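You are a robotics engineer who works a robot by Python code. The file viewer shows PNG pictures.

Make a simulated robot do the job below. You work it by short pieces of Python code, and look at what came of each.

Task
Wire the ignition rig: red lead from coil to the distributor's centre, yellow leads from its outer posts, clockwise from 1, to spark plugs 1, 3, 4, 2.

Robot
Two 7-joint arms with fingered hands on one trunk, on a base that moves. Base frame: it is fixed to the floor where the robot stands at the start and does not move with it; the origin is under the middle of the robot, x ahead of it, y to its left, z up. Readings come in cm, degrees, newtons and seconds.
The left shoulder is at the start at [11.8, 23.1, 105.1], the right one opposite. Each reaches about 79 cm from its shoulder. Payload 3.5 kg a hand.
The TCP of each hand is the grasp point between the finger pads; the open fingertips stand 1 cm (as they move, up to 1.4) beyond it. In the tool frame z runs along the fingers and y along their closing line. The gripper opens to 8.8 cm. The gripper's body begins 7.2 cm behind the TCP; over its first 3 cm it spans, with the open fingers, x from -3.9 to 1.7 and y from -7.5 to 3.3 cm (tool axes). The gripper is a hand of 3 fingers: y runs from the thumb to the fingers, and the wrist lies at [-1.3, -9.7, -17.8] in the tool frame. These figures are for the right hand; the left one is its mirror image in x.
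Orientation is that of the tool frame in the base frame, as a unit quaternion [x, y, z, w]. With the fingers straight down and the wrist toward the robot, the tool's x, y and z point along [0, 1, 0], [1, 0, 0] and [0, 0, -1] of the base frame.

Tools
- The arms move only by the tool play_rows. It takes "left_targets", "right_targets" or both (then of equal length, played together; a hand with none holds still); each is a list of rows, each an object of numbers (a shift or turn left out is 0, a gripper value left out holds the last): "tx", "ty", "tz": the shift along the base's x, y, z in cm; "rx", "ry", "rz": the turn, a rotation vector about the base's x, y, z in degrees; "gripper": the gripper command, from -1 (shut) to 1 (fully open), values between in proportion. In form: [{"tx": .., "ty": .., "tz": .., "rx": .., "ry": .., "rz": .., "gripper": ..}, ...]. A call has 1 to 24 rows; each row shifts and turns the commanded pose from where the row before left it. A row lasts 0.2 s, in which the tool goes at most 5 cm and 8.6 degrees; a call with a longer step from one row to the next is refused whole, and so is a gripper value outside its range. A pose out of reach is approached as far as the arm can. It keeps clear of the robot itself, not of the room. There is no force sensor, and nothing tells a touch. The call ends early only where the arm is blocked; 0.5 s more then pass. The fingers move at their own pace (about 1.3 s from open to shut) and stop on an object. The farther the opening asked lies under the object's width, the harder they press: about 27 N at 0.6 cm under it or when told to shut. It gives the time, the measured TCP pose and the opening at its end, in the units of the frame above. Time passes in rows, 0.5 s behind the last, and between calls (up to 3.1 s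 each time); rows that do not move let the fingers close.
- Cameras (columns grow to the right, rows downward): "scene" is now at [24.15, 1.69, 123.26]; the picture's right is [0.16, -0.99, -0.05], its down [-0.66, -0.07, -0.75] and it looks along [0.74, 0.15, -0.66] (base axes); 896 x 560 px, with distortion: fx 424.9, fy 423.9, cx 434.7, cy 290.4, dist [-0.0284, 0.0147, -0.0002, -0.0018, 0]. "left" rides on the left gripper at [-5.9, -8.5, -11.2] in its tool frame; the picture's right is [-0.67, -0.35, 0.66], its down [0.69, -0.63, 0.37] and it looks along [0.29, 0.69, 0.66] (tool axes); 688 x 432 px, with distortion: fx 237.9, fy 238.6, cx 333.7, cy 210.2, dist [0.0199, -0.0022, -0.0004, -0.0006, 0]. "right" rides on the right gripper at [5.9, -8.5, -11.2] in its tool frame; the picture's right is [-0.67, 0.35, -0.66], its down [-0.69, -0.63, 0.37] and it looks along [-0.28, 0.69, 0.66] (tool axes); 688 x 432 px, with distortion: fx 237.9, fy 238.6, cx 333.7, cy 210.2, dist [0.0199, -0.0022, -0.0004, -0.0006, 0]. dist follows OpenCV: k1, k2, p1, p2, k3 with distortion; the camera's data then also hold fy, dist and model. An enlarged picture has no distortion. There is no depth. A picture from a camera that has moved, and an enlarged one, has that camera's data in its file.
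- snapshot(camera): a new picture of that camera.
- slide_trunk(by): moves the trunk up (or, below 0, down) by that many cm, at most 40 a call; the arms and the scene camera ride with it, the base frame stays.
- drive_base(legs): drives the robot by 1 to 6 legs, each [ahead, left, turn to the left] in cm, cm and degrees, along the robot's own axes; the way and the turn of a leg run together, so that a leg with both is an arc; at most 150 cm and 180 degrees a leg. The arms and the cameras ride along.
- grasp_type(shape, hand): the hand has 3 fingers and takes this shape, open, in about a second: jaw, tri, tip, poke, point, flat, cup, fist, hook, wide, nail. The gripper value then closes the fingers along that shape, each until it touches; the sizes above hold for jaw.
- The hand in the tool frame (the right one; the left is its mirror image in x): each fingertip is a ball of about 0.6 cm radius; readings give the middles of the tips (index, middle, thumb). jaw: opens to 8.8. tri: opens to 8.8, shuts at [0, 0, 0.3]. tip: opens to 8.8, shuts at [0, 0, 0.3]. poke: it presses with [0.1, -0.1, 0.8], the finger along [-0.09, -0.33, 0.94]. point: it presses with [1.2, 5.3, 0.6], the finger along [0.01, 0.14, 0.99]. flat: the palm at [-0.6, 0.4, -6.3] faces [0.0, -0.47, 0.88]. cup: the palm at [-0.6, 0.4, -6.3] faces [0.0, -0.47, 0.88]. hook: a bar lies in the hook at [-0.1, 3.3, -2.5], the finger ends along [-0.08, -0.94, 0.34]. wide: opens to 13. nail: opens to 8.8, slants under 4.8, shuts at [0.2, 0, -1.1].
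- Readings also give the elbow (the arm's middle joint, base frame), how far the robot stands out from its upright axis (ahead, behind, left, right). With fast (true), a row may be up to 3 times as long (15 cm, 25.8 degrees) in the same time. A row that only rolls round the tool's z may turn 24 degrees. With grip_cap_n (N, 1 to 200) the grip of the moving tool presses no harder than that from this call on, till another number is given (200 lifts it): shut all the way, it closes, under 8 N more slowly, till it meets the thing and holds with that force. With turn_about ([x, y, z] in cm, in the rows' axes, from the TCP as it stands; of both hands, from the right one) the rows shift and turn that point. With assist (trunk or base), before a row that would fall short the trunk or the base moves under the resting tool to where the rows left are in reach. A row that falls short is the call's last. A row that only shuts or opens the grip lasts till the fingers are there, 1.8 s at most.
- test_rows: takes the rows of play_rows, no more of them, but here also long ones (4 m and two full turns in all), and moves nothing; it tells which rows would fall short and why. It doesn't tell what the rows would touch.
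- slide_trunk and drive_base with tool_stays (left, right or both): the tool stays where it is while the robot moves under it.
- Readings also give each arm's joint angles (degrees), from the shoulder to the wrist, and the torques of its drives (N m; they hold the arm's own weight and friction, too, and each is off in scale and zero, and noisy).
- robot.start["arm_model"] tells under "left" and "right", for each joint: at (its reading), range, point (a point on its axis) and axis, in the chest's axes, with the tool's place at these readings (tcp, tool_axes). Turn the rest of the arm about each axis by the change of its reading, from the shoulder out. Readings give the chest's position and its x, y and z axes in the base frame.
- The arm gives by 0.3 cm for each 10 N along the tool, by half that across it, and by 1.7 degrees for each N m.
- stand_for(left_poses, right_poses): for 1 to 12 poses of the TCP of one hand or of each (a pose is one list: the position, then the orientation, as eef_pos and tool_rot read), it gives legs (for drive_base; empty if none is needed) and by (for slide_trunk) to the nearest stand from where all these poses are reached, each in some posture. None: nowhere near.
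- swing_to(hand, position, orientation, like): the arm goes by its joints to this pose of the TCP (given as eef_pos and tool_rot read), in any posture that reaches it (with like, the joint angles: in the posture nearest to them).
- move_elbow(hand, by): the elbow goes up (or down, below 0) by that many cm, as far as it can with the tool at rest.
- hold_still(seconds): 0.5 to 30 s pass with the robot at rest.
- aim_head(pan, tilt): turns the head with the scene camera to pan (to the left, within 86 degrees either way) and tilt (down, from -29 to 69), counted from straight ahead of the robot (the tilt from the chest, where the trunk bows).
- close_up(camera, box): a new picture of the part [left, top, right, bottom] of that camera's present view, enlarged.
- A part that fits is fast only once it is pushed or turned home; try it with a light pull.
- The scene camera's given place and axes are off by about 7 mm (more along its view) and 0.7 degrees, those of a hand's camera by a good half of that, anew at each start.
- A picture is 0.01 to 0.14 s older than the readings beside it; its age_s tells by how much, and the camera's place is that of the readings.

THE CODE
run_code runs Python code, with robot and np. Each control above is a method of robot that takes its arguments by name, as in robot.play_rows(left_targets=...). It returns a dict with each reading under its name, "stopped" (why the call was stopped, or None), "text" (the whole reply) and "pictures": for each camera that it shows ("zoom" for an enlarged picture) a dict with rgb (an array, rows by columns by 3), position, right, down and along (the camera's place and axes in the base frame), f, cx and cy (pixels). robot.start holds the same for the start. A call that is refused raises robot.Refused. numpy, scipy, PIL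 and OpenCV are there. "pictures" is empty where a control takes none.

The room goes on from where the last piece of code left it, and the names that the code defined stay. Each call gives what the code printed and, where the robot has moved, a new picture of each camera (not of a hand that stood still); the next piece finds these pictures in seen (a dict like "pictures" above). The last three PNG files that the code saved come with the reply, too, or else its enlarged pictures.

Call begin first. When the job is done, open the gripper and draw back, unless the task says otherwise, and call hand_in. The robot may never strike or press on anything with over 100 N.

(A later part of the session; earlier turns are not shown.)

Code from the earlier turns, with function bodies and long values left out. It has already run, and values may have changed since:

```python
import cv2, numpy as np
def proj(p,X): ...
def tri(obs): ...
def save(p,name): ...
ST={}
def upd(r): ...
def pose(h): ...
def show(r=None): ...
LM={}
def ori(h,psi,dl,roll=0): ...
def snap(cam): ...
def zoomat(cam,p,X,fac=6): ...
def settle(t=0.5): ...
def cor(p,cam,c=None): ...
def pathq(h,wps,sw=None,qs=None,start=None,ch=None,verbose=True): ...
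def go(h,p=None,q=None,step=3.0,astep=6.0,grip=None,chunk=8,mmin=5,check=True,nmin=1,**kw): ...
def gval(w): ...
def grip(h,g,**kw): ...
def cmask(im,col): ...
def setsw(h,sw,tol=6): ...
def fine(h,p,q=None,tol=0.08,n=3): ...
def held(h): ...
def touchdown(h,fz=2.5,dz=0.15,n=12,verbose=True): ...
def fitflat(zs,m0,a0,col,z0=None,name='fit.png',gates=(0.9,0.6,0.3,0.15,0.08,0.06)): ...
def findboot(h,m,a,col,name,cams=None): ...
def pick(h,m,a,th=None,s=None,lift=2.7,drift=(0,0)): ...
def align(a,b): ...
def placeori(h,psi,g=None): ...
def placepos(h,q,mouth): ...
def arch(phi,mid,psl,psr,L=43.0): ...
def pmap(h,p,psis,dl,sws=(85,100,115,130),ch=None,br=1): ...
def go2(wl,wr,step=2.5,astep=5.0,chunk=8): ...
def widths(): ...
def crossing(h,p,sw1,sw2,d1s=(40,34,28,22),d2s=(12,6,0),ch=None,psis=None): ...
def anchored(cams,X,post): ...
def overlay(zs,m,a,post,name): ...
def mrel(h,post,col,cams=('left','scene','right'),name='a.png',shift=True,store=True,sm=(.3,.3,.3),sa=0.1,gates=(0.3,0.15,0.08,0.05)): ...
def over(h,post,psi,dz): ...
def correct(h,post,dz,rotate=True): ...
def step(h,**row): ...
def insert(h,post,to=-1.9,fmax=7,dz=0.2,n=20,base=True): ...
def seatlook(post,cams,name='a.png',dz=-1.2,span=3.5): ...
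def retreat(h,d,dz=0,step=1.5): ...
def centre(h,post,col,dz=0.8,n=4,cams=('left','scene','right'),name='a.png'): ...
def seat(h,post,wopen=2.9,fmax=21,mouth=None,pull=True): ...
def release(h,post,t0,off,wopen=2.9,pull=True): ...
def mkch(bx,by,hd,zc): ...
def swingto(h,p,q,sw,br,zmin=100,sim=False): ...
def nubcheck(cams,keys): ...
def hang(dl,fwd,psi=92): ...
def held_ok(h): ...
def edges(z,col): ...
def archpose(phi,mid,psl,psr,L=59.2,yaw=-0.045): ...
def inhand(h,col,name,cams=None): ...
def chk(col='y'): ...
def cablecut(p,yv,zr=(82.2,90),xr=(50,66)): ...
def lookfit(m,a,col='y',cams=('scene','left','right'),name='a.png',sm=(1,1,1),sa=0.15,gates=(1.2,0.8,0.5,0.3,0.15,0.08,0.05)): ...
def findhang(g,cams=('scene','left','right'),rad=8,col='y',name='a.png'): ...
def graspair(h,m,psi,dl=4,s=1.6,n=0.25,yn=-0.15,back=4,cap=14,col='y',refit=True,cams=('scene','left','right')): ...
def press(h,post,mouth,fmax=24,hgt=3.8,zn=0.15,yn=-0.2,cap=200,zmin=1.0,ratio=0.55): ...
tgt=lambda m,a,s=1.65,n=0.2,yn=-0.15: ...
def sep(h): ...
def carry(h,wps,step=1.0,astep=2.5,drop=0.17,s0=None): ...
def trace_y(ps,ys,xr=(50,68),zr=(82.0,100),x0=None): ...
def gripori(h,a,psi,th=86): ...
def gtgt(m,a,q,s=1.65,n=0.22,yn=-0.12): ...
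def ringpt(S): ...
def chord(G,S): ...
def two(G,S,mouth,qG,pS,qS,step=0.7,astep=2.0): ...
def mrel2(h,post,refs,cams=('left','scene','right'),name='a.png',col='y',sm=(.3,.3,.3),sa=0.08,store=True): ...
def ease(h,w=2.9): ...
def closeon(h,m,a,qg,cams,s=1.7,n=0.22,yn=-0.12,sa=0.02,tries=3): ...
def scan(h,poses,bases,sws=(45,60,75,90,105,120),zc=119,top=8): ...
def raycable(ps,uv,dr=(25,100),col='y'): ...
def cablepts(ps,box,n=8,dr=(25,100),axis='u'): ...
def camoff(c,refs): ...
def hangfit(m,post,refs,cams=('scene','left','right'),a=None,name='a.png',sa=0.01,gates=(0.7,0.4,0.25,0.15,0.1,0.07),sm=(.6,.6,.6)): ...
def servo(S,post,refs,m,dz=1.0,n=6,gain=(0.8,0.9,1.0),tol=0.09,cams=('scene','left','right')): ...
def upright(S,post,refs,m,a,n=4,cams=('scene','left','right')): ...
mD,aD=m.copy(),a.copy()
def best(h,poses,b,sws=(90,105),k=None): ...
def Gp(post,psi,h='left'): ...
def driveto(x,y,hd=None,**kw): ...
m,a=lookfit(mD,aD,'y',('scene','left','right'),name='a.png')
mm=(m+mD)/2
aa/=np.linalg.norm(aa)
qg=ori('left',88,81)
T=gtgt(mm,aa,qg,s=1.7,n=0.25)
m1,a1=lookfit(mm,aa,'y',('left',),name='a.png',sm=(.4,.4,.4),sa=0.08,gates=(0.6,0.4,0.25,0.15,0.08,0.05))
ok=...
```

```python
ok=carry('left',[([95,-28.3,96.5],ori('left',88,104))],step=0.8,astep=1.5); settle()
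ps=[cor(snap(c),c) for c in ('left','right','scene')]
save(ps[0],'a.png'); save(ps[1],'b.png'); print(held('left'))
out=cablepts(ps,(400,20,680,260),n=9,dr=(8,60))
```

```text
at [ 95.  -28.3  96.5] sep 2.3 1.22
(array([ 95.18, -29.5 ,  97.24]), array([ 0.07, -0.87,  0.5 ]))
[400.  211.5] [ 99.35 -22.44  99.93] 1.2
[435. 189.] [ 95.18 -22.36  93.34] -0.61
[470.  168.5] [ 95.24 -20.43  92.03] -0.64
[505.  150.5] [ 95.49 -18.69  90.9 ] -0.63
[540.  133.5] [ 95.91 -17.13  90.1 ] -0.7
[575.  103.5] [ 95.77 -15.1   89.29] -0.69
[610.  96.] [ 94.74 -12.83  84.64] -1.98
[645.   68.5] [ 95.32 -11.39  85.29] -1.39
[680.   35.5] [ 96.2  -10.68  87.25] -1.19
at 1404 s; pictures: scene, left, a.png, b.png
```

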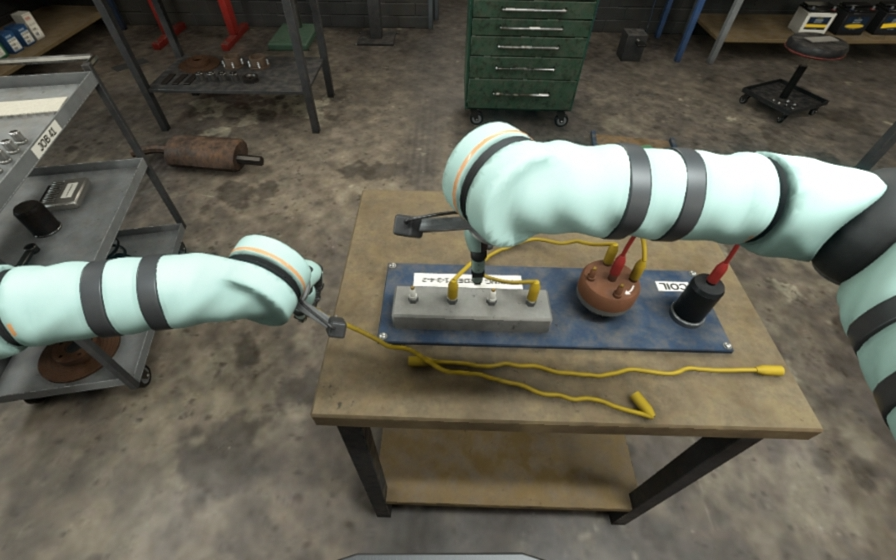

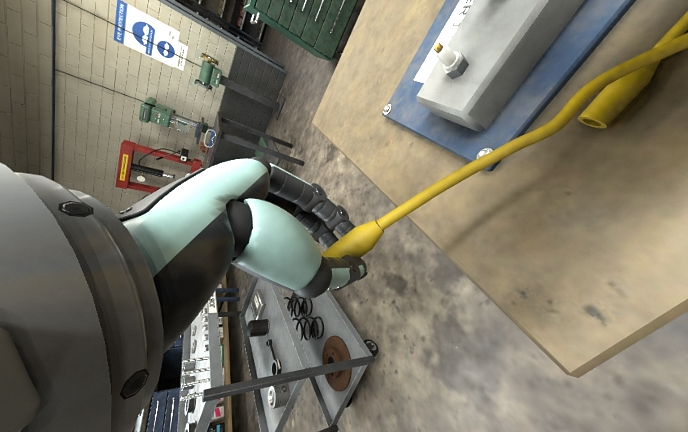

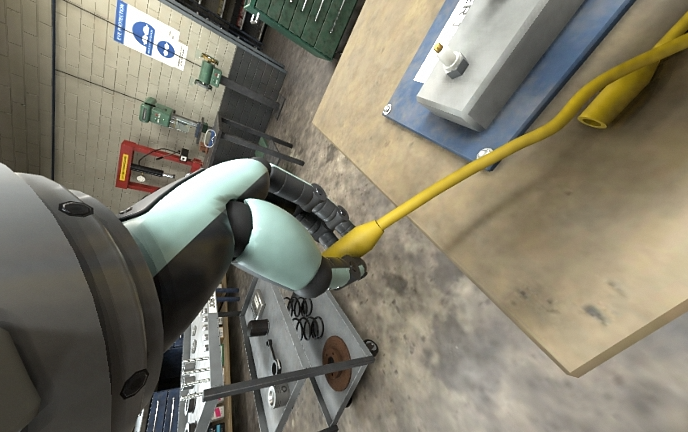

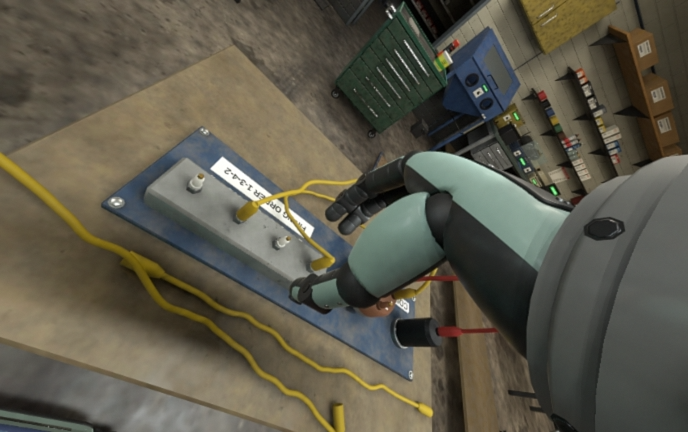

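```python
ok=carry('left',[([95,-27.8,98.5],ori('left',88,106)),([95,-27.3,100.5],ori('left',88,109))],step=0.6,astep=1.5,drop=0.12); settle(); print(ok)
ps=[cor(snap(c),c) for c in ('right','scene','left')]
m,a=held('left'); print(m-4.2*a)
save(ps[0],'b.png')
for X in ([95.5,-18,94],[96,-12,90],[96.5,-6,87],[97,0,85]): print(proj(ps[0],np.array(X)))
```

```text
at [ 95.  -27.8  98.5] sep 2.3 1.22
  at [ 95.  -27.3 100.5] sep 2.28 1.09
True
[ 95.06 -24.84  99.1 ]
[ 68.37 202.81]
[136.22 264.26]
[183.36 304.48]
[221.29 334.56]
at 1406 s; pictures: scene, left, b.png
```

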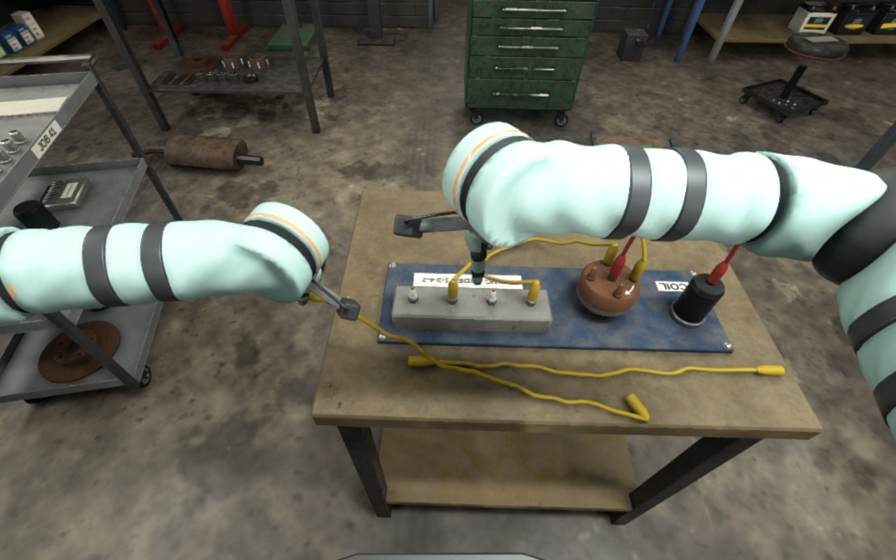

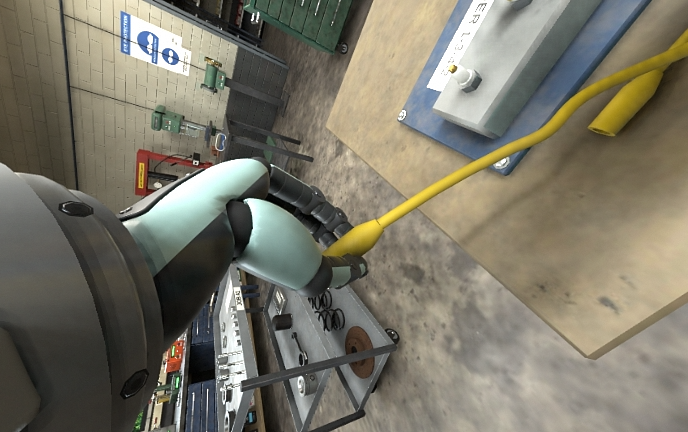

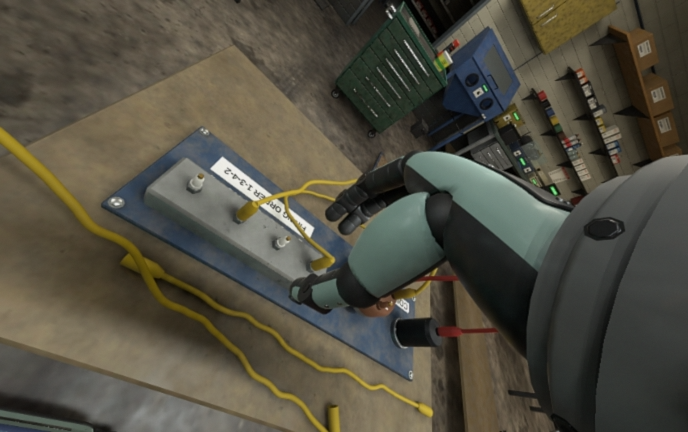

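```python
tail=m-4.2*a; pts=[tail]
for uv in [(30,160),(60,192),(90,225),(128,246),(158,293),(180,308),(203,320),(232,347),(258,376)]:
    X,sc=raycable(ps,uv,dr=(15,60)); pts.append(X); print(uv,X,sc,round(np.linalg.norm(np.diff(pts,axis=0),axis=1).sum(),1))
```

```text
(30, 160) [ 94.76 -21.    95.32] -0.02 5.4
(60, 192) [ 95.18 -18.86  94.1 ] -0.51 7.9
(90, 225) [ 95.53 -16.48  91.81] -0.16 11.2
(128, 246) [ 95.04 -13.61  90.06] -0.66 14.6
(158, 293) [96.73 -8.77 87.38] -0.24 20.4
(180, 308) [96.97 -6.09 87.26] -0.34 23.1
(203, 320) [96.81 -3.16 86.45] -0.49 26.1
(232, 347) [97.4   2.52 83.47] -0.06 32.6
(258, 376) [98.82  7.83 83.06] -0.05 38.1
at 1406 s; pictures: none, as the robot has not moved
```

```python
Xc=np.array([96.9,-7.2,87.3]); qc=ori('right',-96,76); zc=qc.apply([0,0,1])
go('right',Xc-14*zc+[0,2,0],qc); go('right',Xc-4*zc,qc,step=2); settle()
ps=[cor(snap(c),c) for c in ('right','scene','left')]
print(sep('left'),ST['left_gripper_width'],proj(ps[0],Xc))
```

```text
2.3 1.11 [286.45 260.82]
at 1410 s; pictures: scene, right
```

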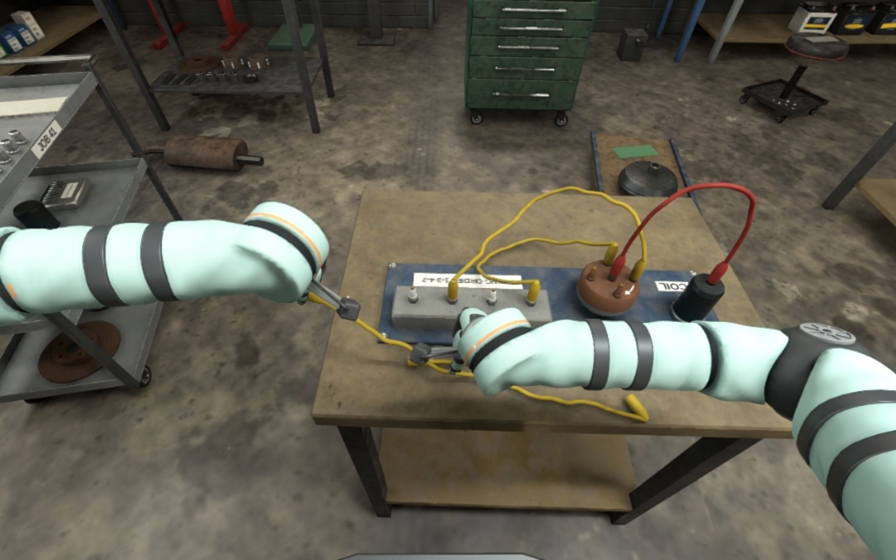

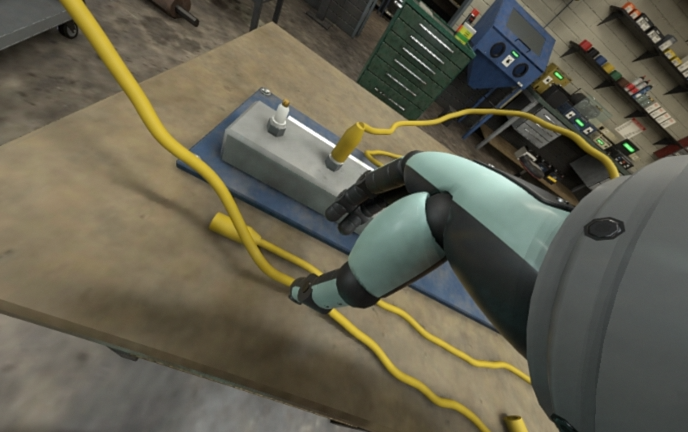

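```python
pts=[]
for uv in [(130,85),(160,135),(205,170),(232,210),(250,248),(272,274),(288,281),(340,322),(372,346),(395,372)]:
    X,sc=raycable(ps,uv,dr=(10,45)); pts.append(X); print(uv,X,sc,qc.inv().apply(X-pose('right')[0]))
save(ps[2],'a.png')
```

```text
(130, 85) [ 93.87 -20.32  91.28] -0.74 [14.11  1.52  3.33]
(160, 135) [ 98.37 -15.07  94.31] -0.9 [ 9.32 -2.4  -1.  ]
(205, 170) [ 98.4  -13.09  93.82] -0.69 [ 7.29 -2.23 -1.  ]
(232, 210) [ 97.05 -11.87  89.93] 0.26 [ 5.31 -0.76  2.52]
(250, 248) [95.87 -9.92 84.42] -0.58 [2.22 0.62 7.43]
(272, 274) [99.3  -7.97 89.62] -0.02 [ 1.24 -2.59  1.82]
(288, 281) [96.33 -5.72 83.23] 0.24 [-2.17  0.6   7.56]
(340, 322) [100.98  -4.26  92.1 ] 0.02 [-1.91 -3.87 -1.52]
(372, 346) [97.73  4.22 82.33] 0.03 [-12.13   0.25   6.  ]
(395, 372) [99.04  6.61 82.87] -0.03 [-14.44  -0.81   4.88]
at 1410 s; pictures: a.png
```

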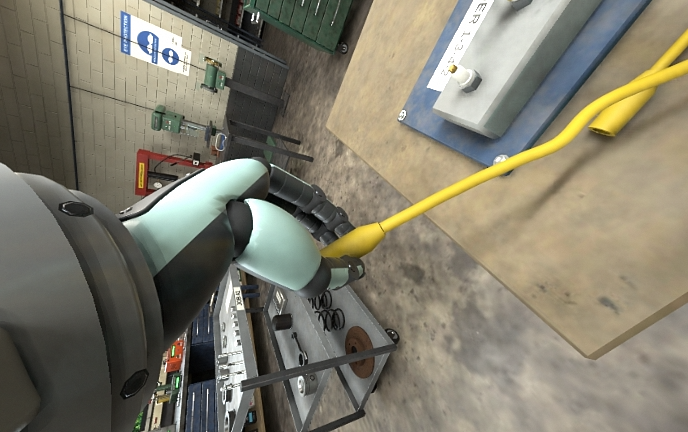

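```python
def curve(p,box):
    m=cmask(p['rgb'],'y'); dt=cv2.distanceTransform(m,cv2.DIST_L2,5); return dt
Lc=np.array([(420,206),(480,176),(530,154),(562,141),(575,125),(590,108),(612,96),(640,86),(665,75),(686,66)],float)
Li=np.concatenate([np.linspace(Lc[i],Lc[i+1],12,endpoint=False) for i in range(len(Lc)-1)])
for uv in [(100,42),(130,85),(160,135),(205,170),(232,210),(250,248),(272,274),(288,281)]:
    b=min(((tri([(ps[0],*uv),(ps[2],*w)]),w) for w in Li),key=lambda t:t[0][1].sum())
    print(uv,np.round(b[1]),b[0][0],b[0][1],qc.inv().apply(b[0][0]-pose('right')[0]))
inhand('left','y',None)
```

```text
(100, 42) [582. 116.] [ 99.   -16.18  97.38] [0. 0.] [11.07 -3.15 -3.72]
(130, 85) [579. 121.] [ 98.35 -16.07  95.86] [0. 0.] [10.67 -2.49 -2.25]
(160, 135) [533. 153.] [ 95.27 -17.56  90.45] [0. 0.] [11.1   0.42  3.43]
(205, 170) [590. 108.] [ 95.98 -14.39  90.55] [0.04 0.04] [8.   0.04 2.55]
(232, 210) [617.  94.] [ 94.93 -12.49  86.57] [0. 0.] [5.31 1.29 5.98]
(250, 248) [526. 156.] [ 20.86 -13.31 -63.14] [0.01 0.01] [-22.61  74.87 153.31]
(272, 274) [682.  68.] [91.98 -6.11 73.33] [0. 0.] [-3.75  4.89 17.36]
(288, 281) [420. 206.] [114.38 -13.31 123.29] [0.16 0.16] [ 13.01 -18.14 -29.94]
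left s 1.34 nearest [ 0.04 -0.16  0.11] theta 117 ay -0.103 n [175] w 1.11
at 1410 s; pictures: 2964_zoom.png
```

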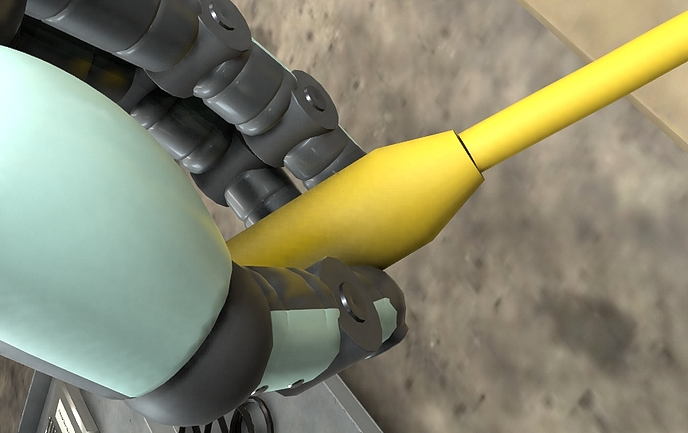

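```python
pA=ps[0]; p0=pose('right')[0]
go('right',p0+[-3,0,3],qc,step=2); settle(); pB=cor(snap('right'),'right')
for uv in [(130,85),(160,135),(205,170),(232,210),(250,248),(262,264),(272,274),(288,281),(340,322),(372,346)]:
    X,sc=raycable([pA,pB],uv,dr=(14,27)); print(uv,X,sc,np.round(proj(pB,X)))
print(sep('left'))
```

```text
(130, 85) [ 95.91 -18.38  93.36] -0.4 [ 91. 160.]
(160, 135) [ 96.14 -16.86  91.52] -0.43 [124. 201.]
(205, 170) [ 95.87 -14.41  90.47] -0.39 [172. 229.]
(232, 210) [ 96.52 -12.03  89.1 ] -0.74 [201. 265.]
(250, 248) [96.96 -9.87 86.56] -0.5 [222. 297.]
(262, 264) [97.37 -8.54 86.05] -0.41 [234. 312.]
(272, 274) [97.51 -7.51 85.63] -0.46 [245. 321.]
(288, 281) [97.35 -6.15 85.47] -0.44 [261. 327.]
(340, 322) [97.08  0.49 82.27] -0.47 [317. 360.]
(372, 346) [97.7   4.28 82.25] -0.48 [349. 384.]
2.29
at 1412 s; pictures: scene, right
```

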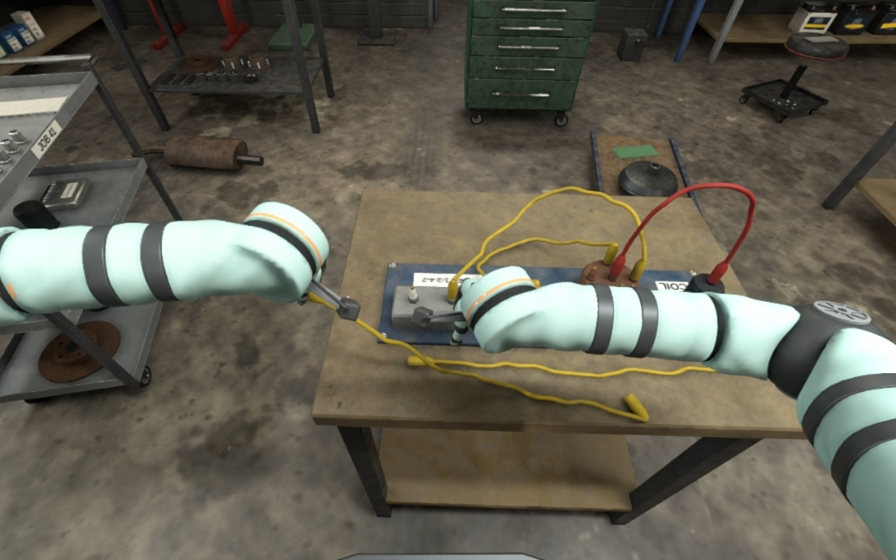

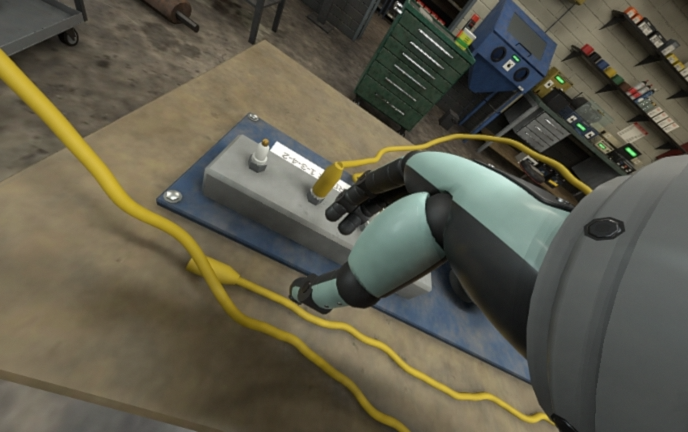

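```python
Xc=np.array([97.35,-8.0,85.85]); qc=ori('right',-98,72); zc=qc.apply([0,0,1])
grip('right',gval(3.8))
go('right',Xc-4*zc,qc,step=2); go('right',Xc+1.0*zc,qc,step=1.0); settle()
p=cor(snap('right'),'right'); save(p,'a.png')
for uv in [(200,150),(250,200)]: pass
print(proj(p,Xc))
go('right',Xc+1.9*zc,qc,step=0.5); print(fine('right',Xc+1.9*zc,qc,n=2)); print(sep('left'),ST['right_fingertips'])
p=cor(snap('right'),'right'); z=zoomat('right',p,Xc,3); save(z,'b.png'); print(proj(cor(z,'right'),Xc))
```

```text
[332.98 241.85]
[-0.08 -0.08 -0.01]
2.28 [[0.53, 2.51, 0.25], [-0.89, 2.49, 0.3], [0.0, -2.49, 0.23]]
[344.97 215.98]
at 1419 s; pictures: scene, right, a.png, b.png
```

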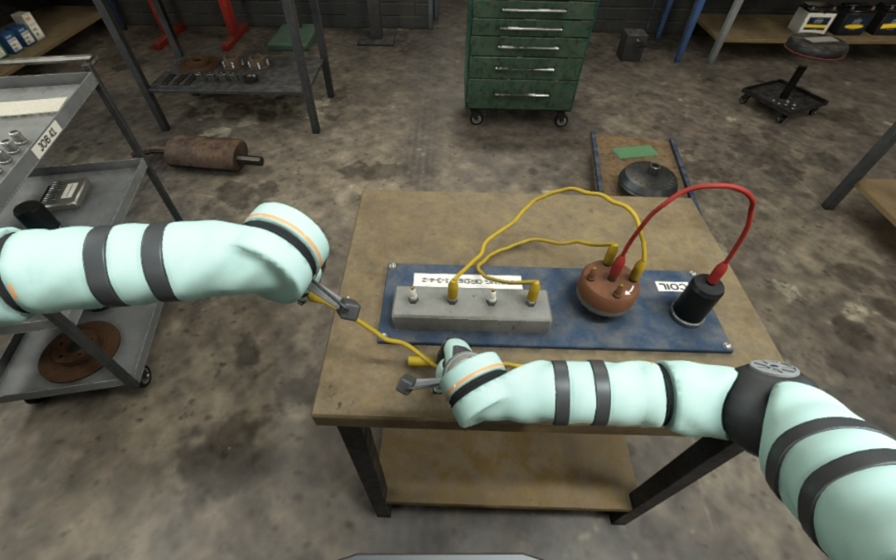

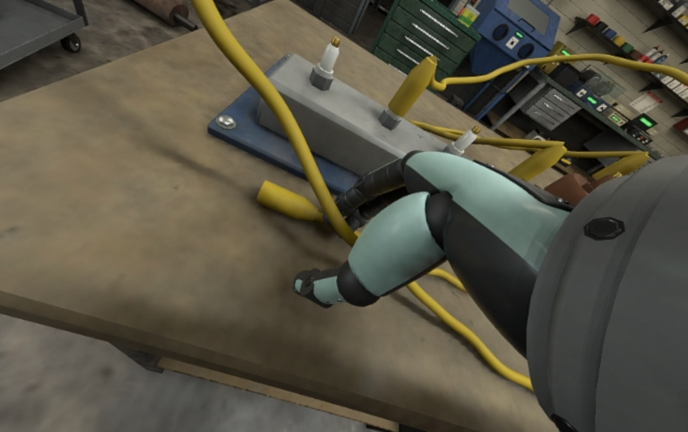

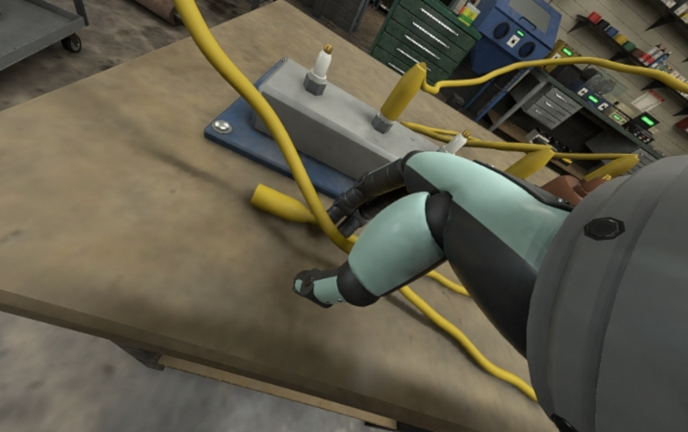

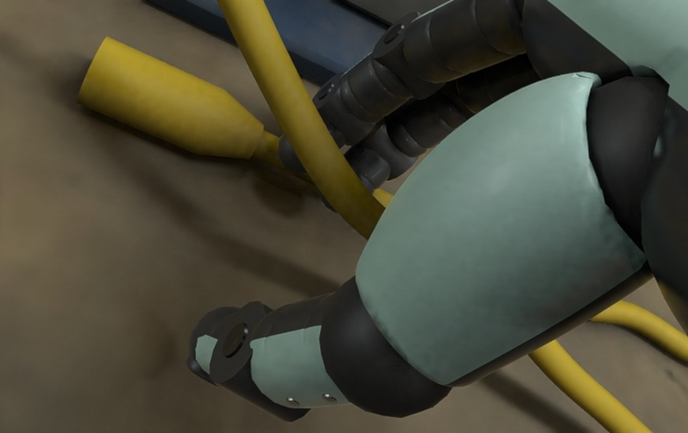

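```python
grip('right',-0.98,grip_cap_n=4); settle(1.0); print(ST['right_gripper_width'],ST['right_fingertips'],sep('left'))
p=cor(snap('right'),'right'); z=zoomat('right',p,Xc,3); save(z,'b.png')
```

```text
0.0 [[0.48, 0.12, 0.34], [-0.91, 0.17, 0.3], [-0.1, -0.47, 0.22]] 2.28
at 1422 s; pictures: scene, right, b.png
```

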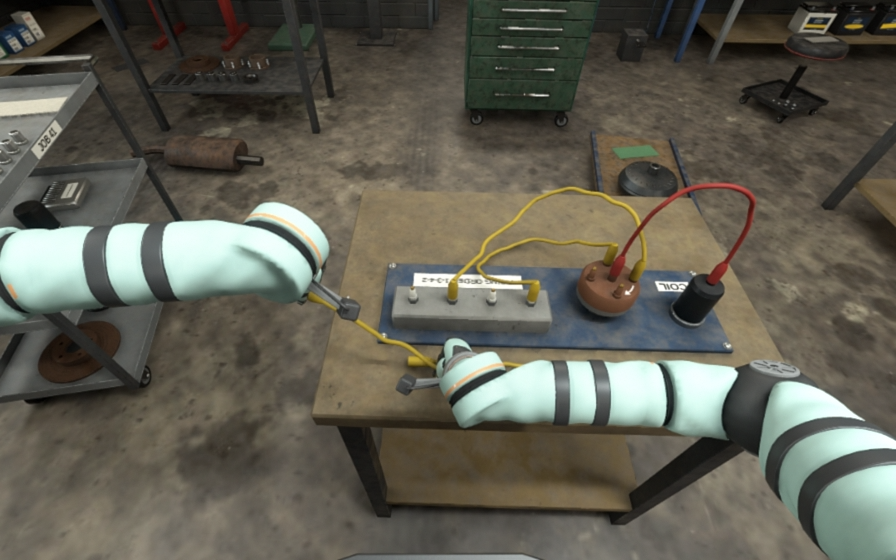

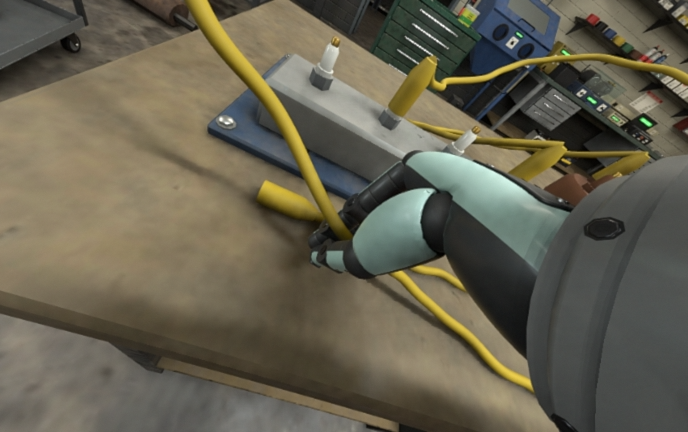

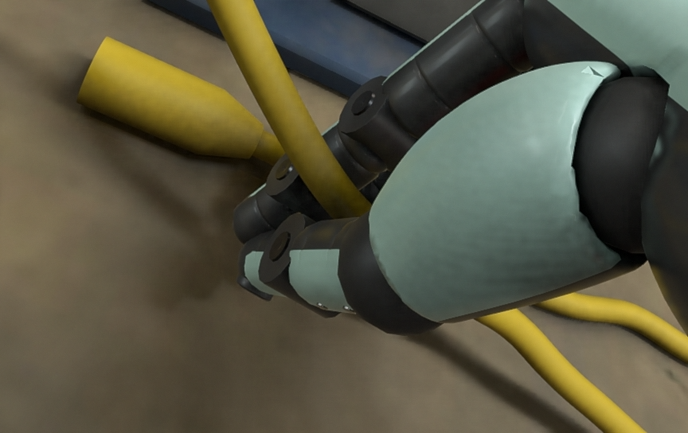

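```python
for wl,wr in [(([95.3,-28.8,95],ori('left',88,98)),([97,-7,86],ori('right',-96,78))),
              (([95.3,-28.8,89],ori('left',88,82)),([96.5,-5.5,88.5],ori('right',-95,88))),
              (([95.2,-26.5,84.6],ori('left',88,66)),([96,-4,90.5],ori('right',-94,92)))]:
    go2(wl,wr,step=1.0,astep=3); print(sep('left'),chord('left','right'))
settle(); grip('left',gval(3.6)); settle()
go('left',pose('left')[0]+[0,-4,9],step=1.5); settle()
```

```text
0.7 20.9
0.66 20.9
0.7 21.2
at 1434 s; pictures: scene, right, left
```

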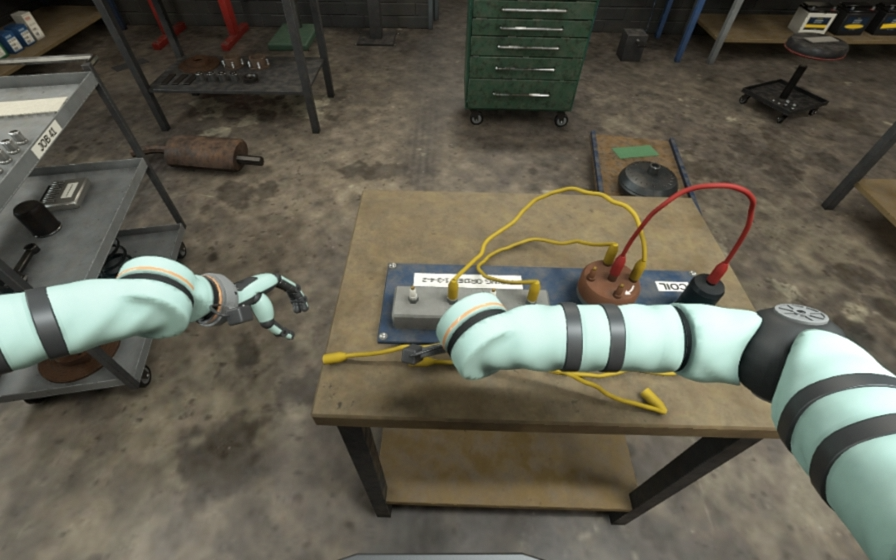

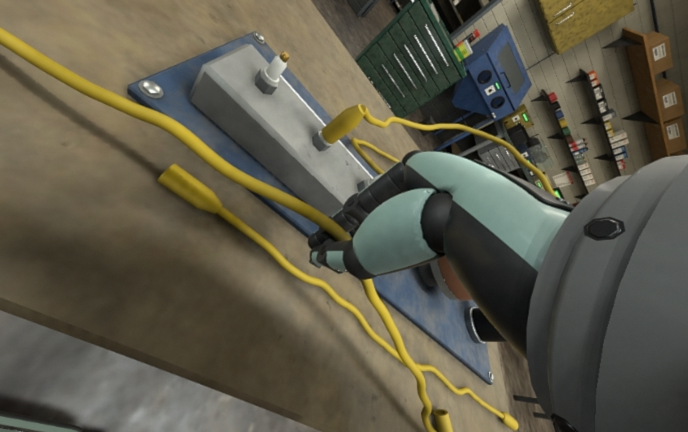

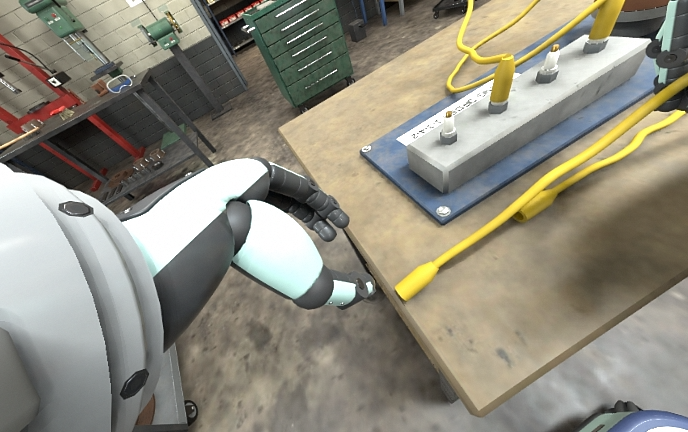

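```python
go('left',[92,-38,112],ori('left',88,85))
for P,psi in (([98,-32,112],140),([95,-35,112],150),([100,-30,108],130)):
    for sw in (90,105):
        try: swingto('left',P,ori('left',psi,4),sw,+1,sim=True)
        except Exception as e: print(P,sw,e)
show()
```

```text
[98, -32, 112] 90 swing margin [ 18.92  79.32 -39.27 141.27 136.17  64.87 -13.74]
[98, -32, 112] 105 swing margin [ 43.92  87.75 -69.43 142.25 128.02  73.58  -1.79]
swing left [ 28.  78. -46. 137. 135.  77. -17.] tcp box [ 92.23 -37.99 111.28] [ 95.77 -21.32 118.52]
swing left [ 53.  85. -76. 138. 130.  85.  -6.] tcp box [ 92.23 -37.99 111.35] [ 95.49 -21.94 117.65]
swing left [ 10.  77. -38. 137. 128.  48.  -3.] tcp box [ 92.23 -37.99 108.  ] [100.   -21.78 112.24]
[100, -30, 108] 105 swing margin [ 31.25  85.39 -64.13 138.26 117.91  59.31   7.93]
left [ 92.12 -38.07 112.1 ] x [-0.03 -0.99 -0.09] y [-1.    0.03  0.  ] z [ 0.    0.09 -1.  ] w 3.6 q [77.9, 85.4, -66.6, 110.1, 98.2, -66.5, 62.0] elb [126.17, -56.44, 129.78]
right [95.84 -3.88 90.39] x [-0.07 -1.   -0.04] y [-1.    0.06  0.  ] z [-0.    0.04 -1.  ] w 0.0 q [62.2, 32.2, -75.1, 108.3, 63.8, -113.1, 132.1] elb [107.55, 24.39, 111.42]
t 1436.1 base [140.63, -4.95, -175.3] chest [141.66, -5.19, 123.1] trunk [-30.8, 14.6] out [56.7, 25.1, 57.0, 37.8]
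at 1436 s; pictures: scene, left
```

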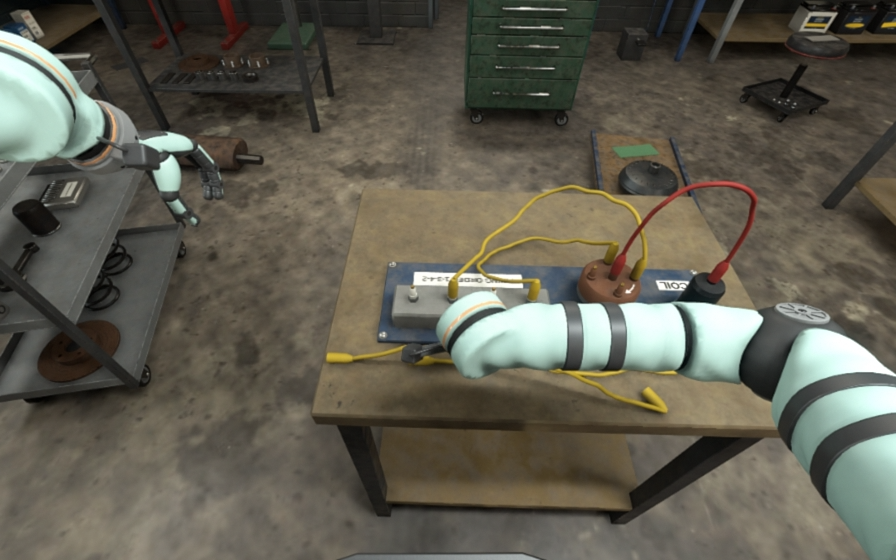

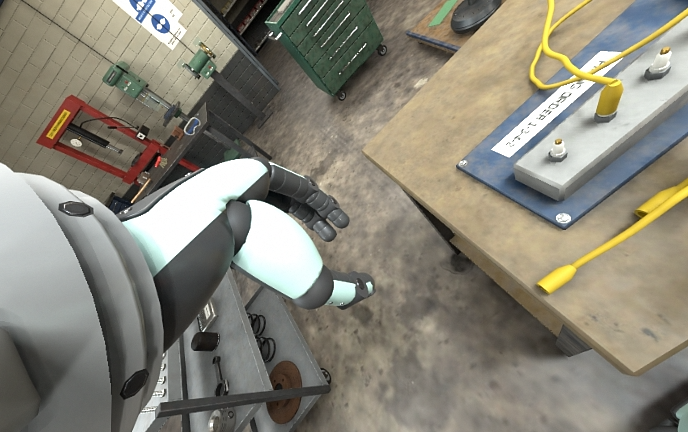

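```python
swingto('left',[90,-38,110],ori('left',145,4),95,+1)
qS=ori('right',-95,90)
for P in ([95.5,-3,97],[95,-1,104],[95,2,111]):
    go('right',P,qS,step=1.2)
settle(1.0); show()
```

```text
swing left [ 33.  79. -51. 122. 137.  57.  -1.] tcp box [ 89.61 -37.99 110.  ] [ 93.6  -24.93 115.11]
  -> [32.0, 78.3, -50.3, 122.2, 136.3, 57.1, -1.2]
left [ 90.   -38.07 109.96] x [ 0.05 -0.04 -1.  ] y [-0.57 -0.82  0.  ] z [-0.82  0.57 -0.07] w 3.6 q [32.1, 78.3, -50.3, 122.1, 136.4, 57.1, -1.2] elb [131.25, -58.24, 118.13]
right [ 95.06   2.   110.84] x [-0.08 -1.    0.01] y [-1.    0.08 -0.  ] z [ 0.   -0.01 -1.  ] w 0.0 q [80.6, 52.1, -60.3, 123.2, 100.4, -124.1, 134.8] elb [106.78, 31.02, 125.17]
t 1444.8 base [140.63, -4.95, -175.3] chest [141.73, -5.04, 123.5] trunk [-30.8, 14.6] out [56.0, 25.1, 58.7, 45.2]
at 1445 s; pictures: scene, right, left
```

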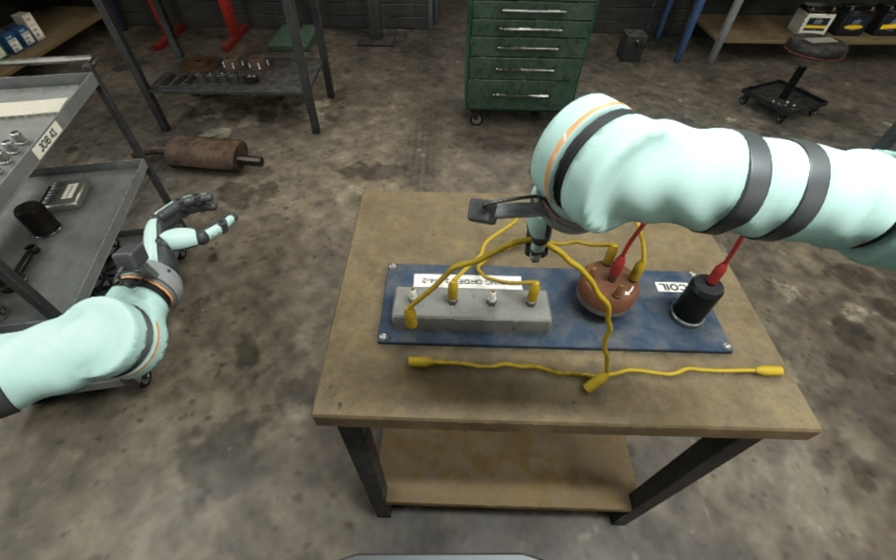

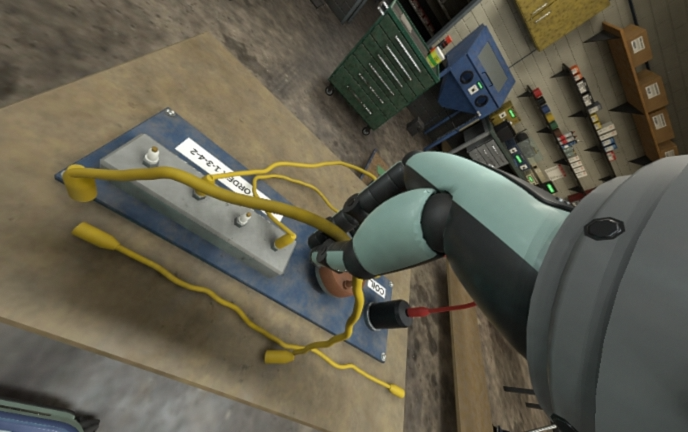

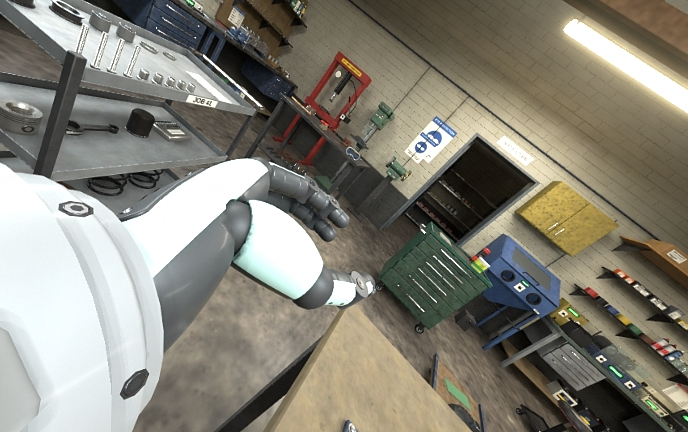

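```python
go('right',[94,5,118],qS,step=1.0); go('right',[93,8,125],qS,step=1.0); settle(1.0)
driveto(140,15,tool_stays='right'); upd(robot.aim_head(pan=0,tilt=38)); settle(2); show()
```

```text
base [139.95, 14.67, -175.2]
left [ 89.31 -18.13 110.01] x [ 0.05 -0.04 -1.  ] y [-0.57 -0.82  0.  ] z [-0.82  0.57 -0.07] w 3.6 q [32.4, 78.7, -50.2, 122.6, 136.8, 57.2, -1.4] elb [130.77, -38.22, 118.02]
right [ 93.22   7.87 125.16] x [-0.09 -1.    0.  ] y [-1.    0.09  0.  ] z [-0.  0. -1.] w 0.0 q [110.0, 31.0, -63.4, 90.4, 119.2, -130.5, 135.3] elb [105.15, 36.11, 136.09]
t 1461.9 base [139.95, 14.67, -175.2] chest [141.13, 14.73, 123.3] trunk [-30.7, 14.8] out [56.0, 24.6, 58.8, 31.3]
at 1462 s; pictures: scene, right, left
```

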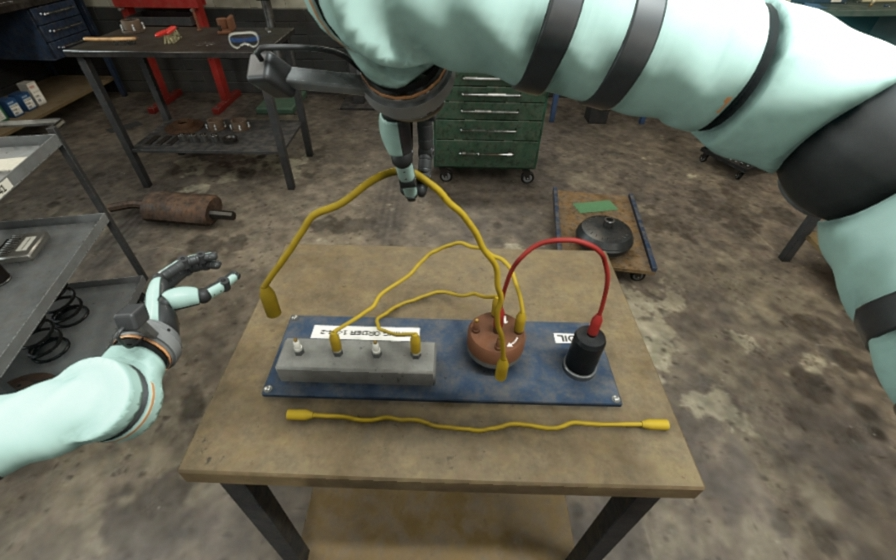

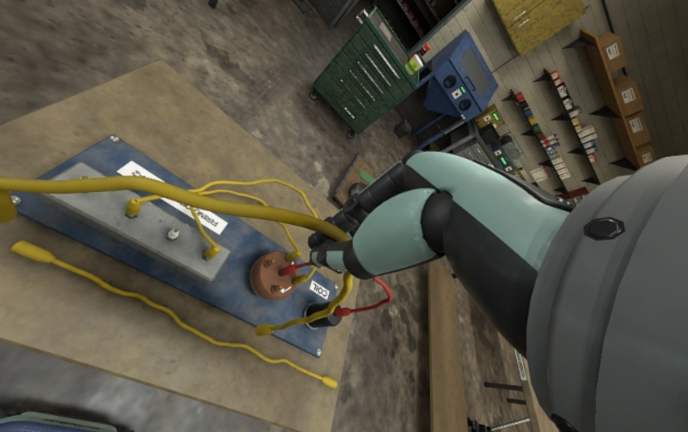

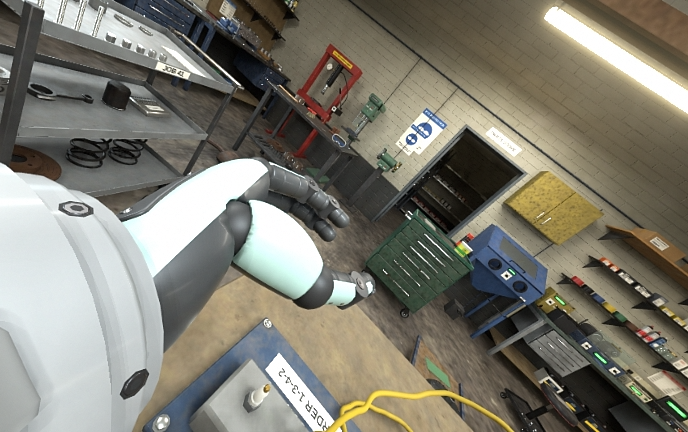

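```python
ps=[cor(snap(c),c) for c in ('scene','right')]
gL=tri([(ps[0],502,378),(ps[1],258,332)]); print(gL)
mL,aL=lookfit(gL[0],[0,0,-1],'y',('scene','right'),name='a.png',sa=0.05)
print('offset long',mL-pose('right')[0])
gS=tri([(ps[0],265,290),(ps[1],0,185)]); print(gS)
q=ori('left',136,4); P=LM['DB']+[0,0,1.1]; zz=q.apply([0,0,1])
pathq('left',[([100,-8,100],ori('left',136,4),90),(P-9*zz+[0,0,2],q,90),(P,q,90)])
```

```text
(array([91.97, 19.88, 94.06]), array([0.12, 0.12]))
mouth [91.76 19.76 94.24] axis [0.011, 0.017, -1.0] n [156, 111] 
offset long [ -1.46  11.89 -30.92]
(array([ 96.11,  -8.39, 113.3 ]), array([0.32, 0.32]))
   left [100.  -8. 100.] sw 90 [ 20  68 -63 129 107  67  -2] minmargin 15 ez 110 jump 5
   left [89.54 14.11 96.42] sw 90 [ 63  25 -98  96 118  98  -8] minmargin 15 ez 110 jump 10
   left [83.08 20.35 93.79] sw 90 [ 65   8 -96  67 127  82   4] minmargin 15 ez 108 jump 10
at 1462 s; pictures: a.png
```

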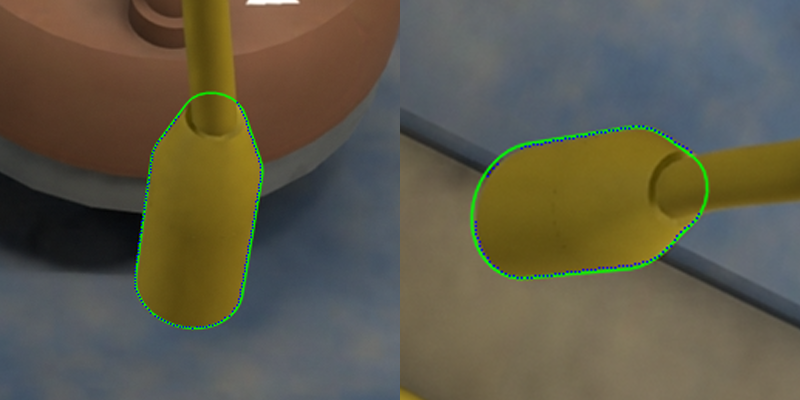

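```python
offL=mL-pose('right')[0]
go('right',LM['DB']+[1.0,0,2.2]-offL,qS,step=0.6)
setsw('left',90)
q=ori('left',136,4); P=LM['DB']+[0,0,1.1]; zz=q.apply([0,0,1])
go('left',[97,-10,100],q); go('left',[97,3,99],q); go('left',P-7*zz+[0,0,1.5],q,step=2); settle(2)
refs=['DB','DR','P2','P4']
m,a=hangfit(LM['DB']+[1.0,0,2.2],'DB',refs); show()
```

```text
left sw 94 [31.5, 77.3, -50.7, 121.2, 135.2, 56.8, -0.7]
mouth [83.1 20.5 94.3] axis [-0.003, 0.001, -1.0] n [155, 188, 124] 
    [('scene', 4, [-0.11, -0.23, 0.12]), ('left', 3, [0.06, -0.11, 0.09]), ('right', 2, [0.09, 0.02, -0.02])] | mouth-nub [0.02 0.15 1.61]
left [88.24 15.58 95.8 ] x [ 0.05 -0.05 -1.  ] y [-0.69 -0.72  0.  ] z [-0.72  0.69 -0.07] w 3.6 q [36.0, 16.5, -64.3, 90.6, 109.5, 68.7, -21.4] elb [121.05, -14.95, 98.77]
right [ 85.57   8.63 125.91] x [-0.09 -1.    0.  ] y [-1.    0.09  0.  ] z [-0.  0. -1.] w 0.0 q [104.9, 25.3, -55.8, 72.2, 105.5, -128.1, 116.7] elb [104.31, 34.05, 133.17]
t 1473.5 base [139.95, 14.67, -175.2] chest [141.08, 14.84, 123.14] trunk [-30.8, 14.7] out [58.6, 24.6, 34.6, 30.6]
at 1474 s; pictures: scene, right, left, a.png
```

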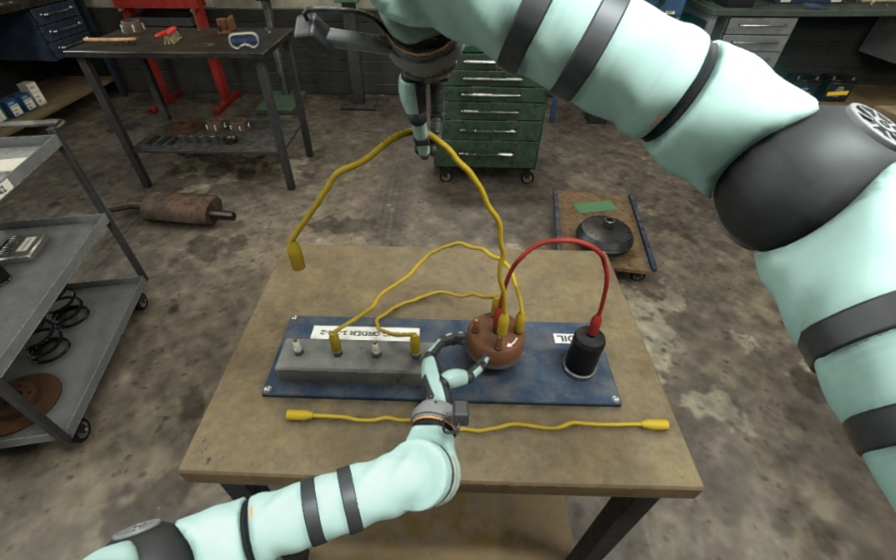

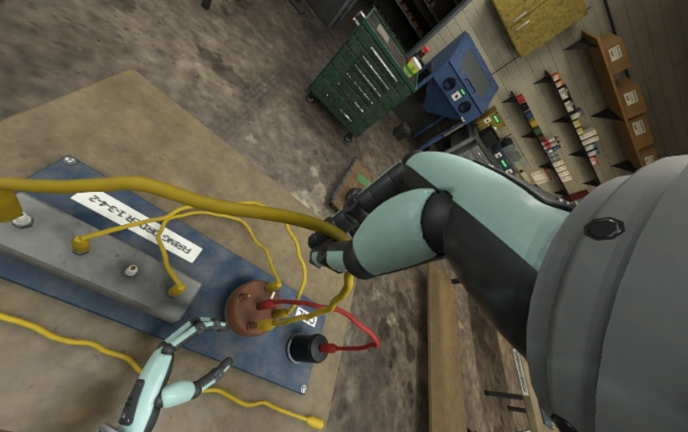

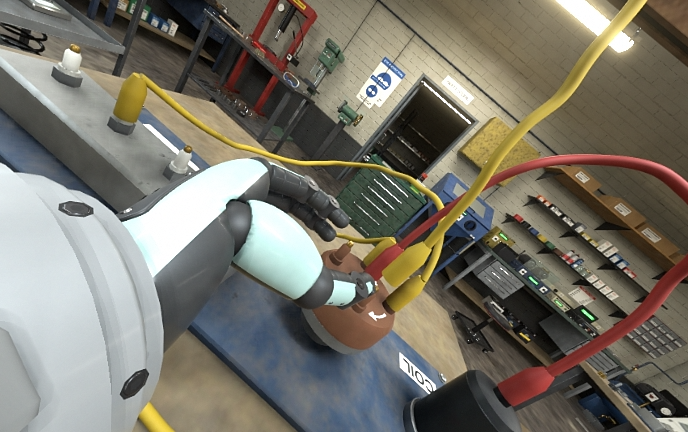

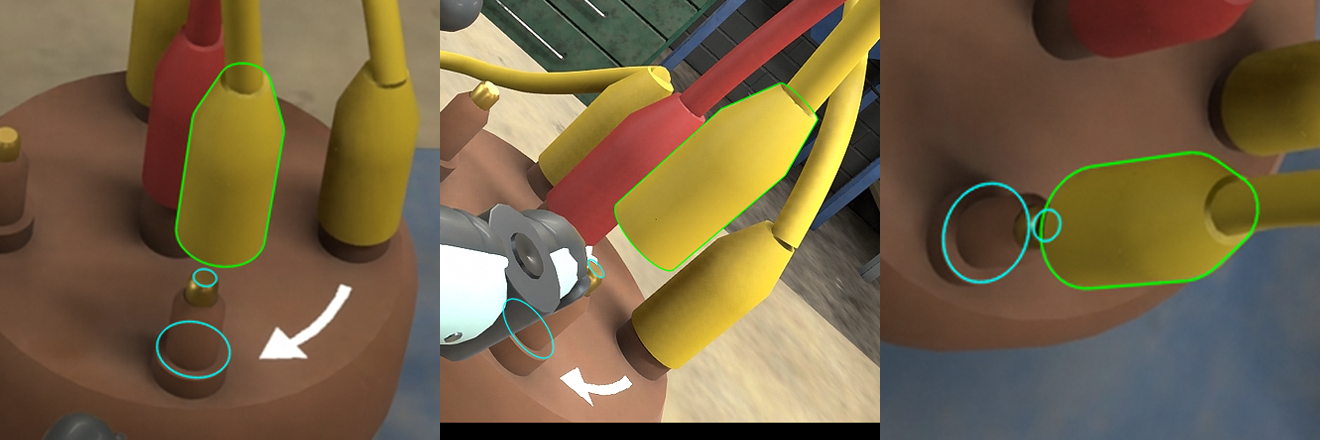

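```python
setsw('left',90); settle(1)
m,a=hangfit(m,'DB',refs)
m,ok=servo('right','DB',refs,m,dz=0.9); print(ok,m-LM['DB'])
```

```text
left sw 92 [65.1, 21.1, -98.7, 90.8, 119.8, 96.6, -5.7]
mouth [82.93 20.52 94.33] axis [0.012, -0.03, -0.999] n [126, 190, 117] 
    [('scene', 4, [-0.11, -0.22, 0.12]), ('left', 3, [-0.0, -0.08, 0.13]), ('right', 2, [0.09, 0.03, -0.02])] | mouth-nub [-0.15  0.18  1.64]
mouth [83.1  20.4  93.53] axis [0.011, -0.026, -1.0] n [62, 169, 123] 
    [('scene', 3, [-0.11, -0.21, 0.14]), ('left', 3, [0.0, -0.09, 0.13]), ('right', 2, [0.2, 0.01, -0.05])] | mouth-nub [0.01 0.06 0.84]
True [0.01 0.06 0.84]
at 1479 s; pictures: scene, right, a.png
```

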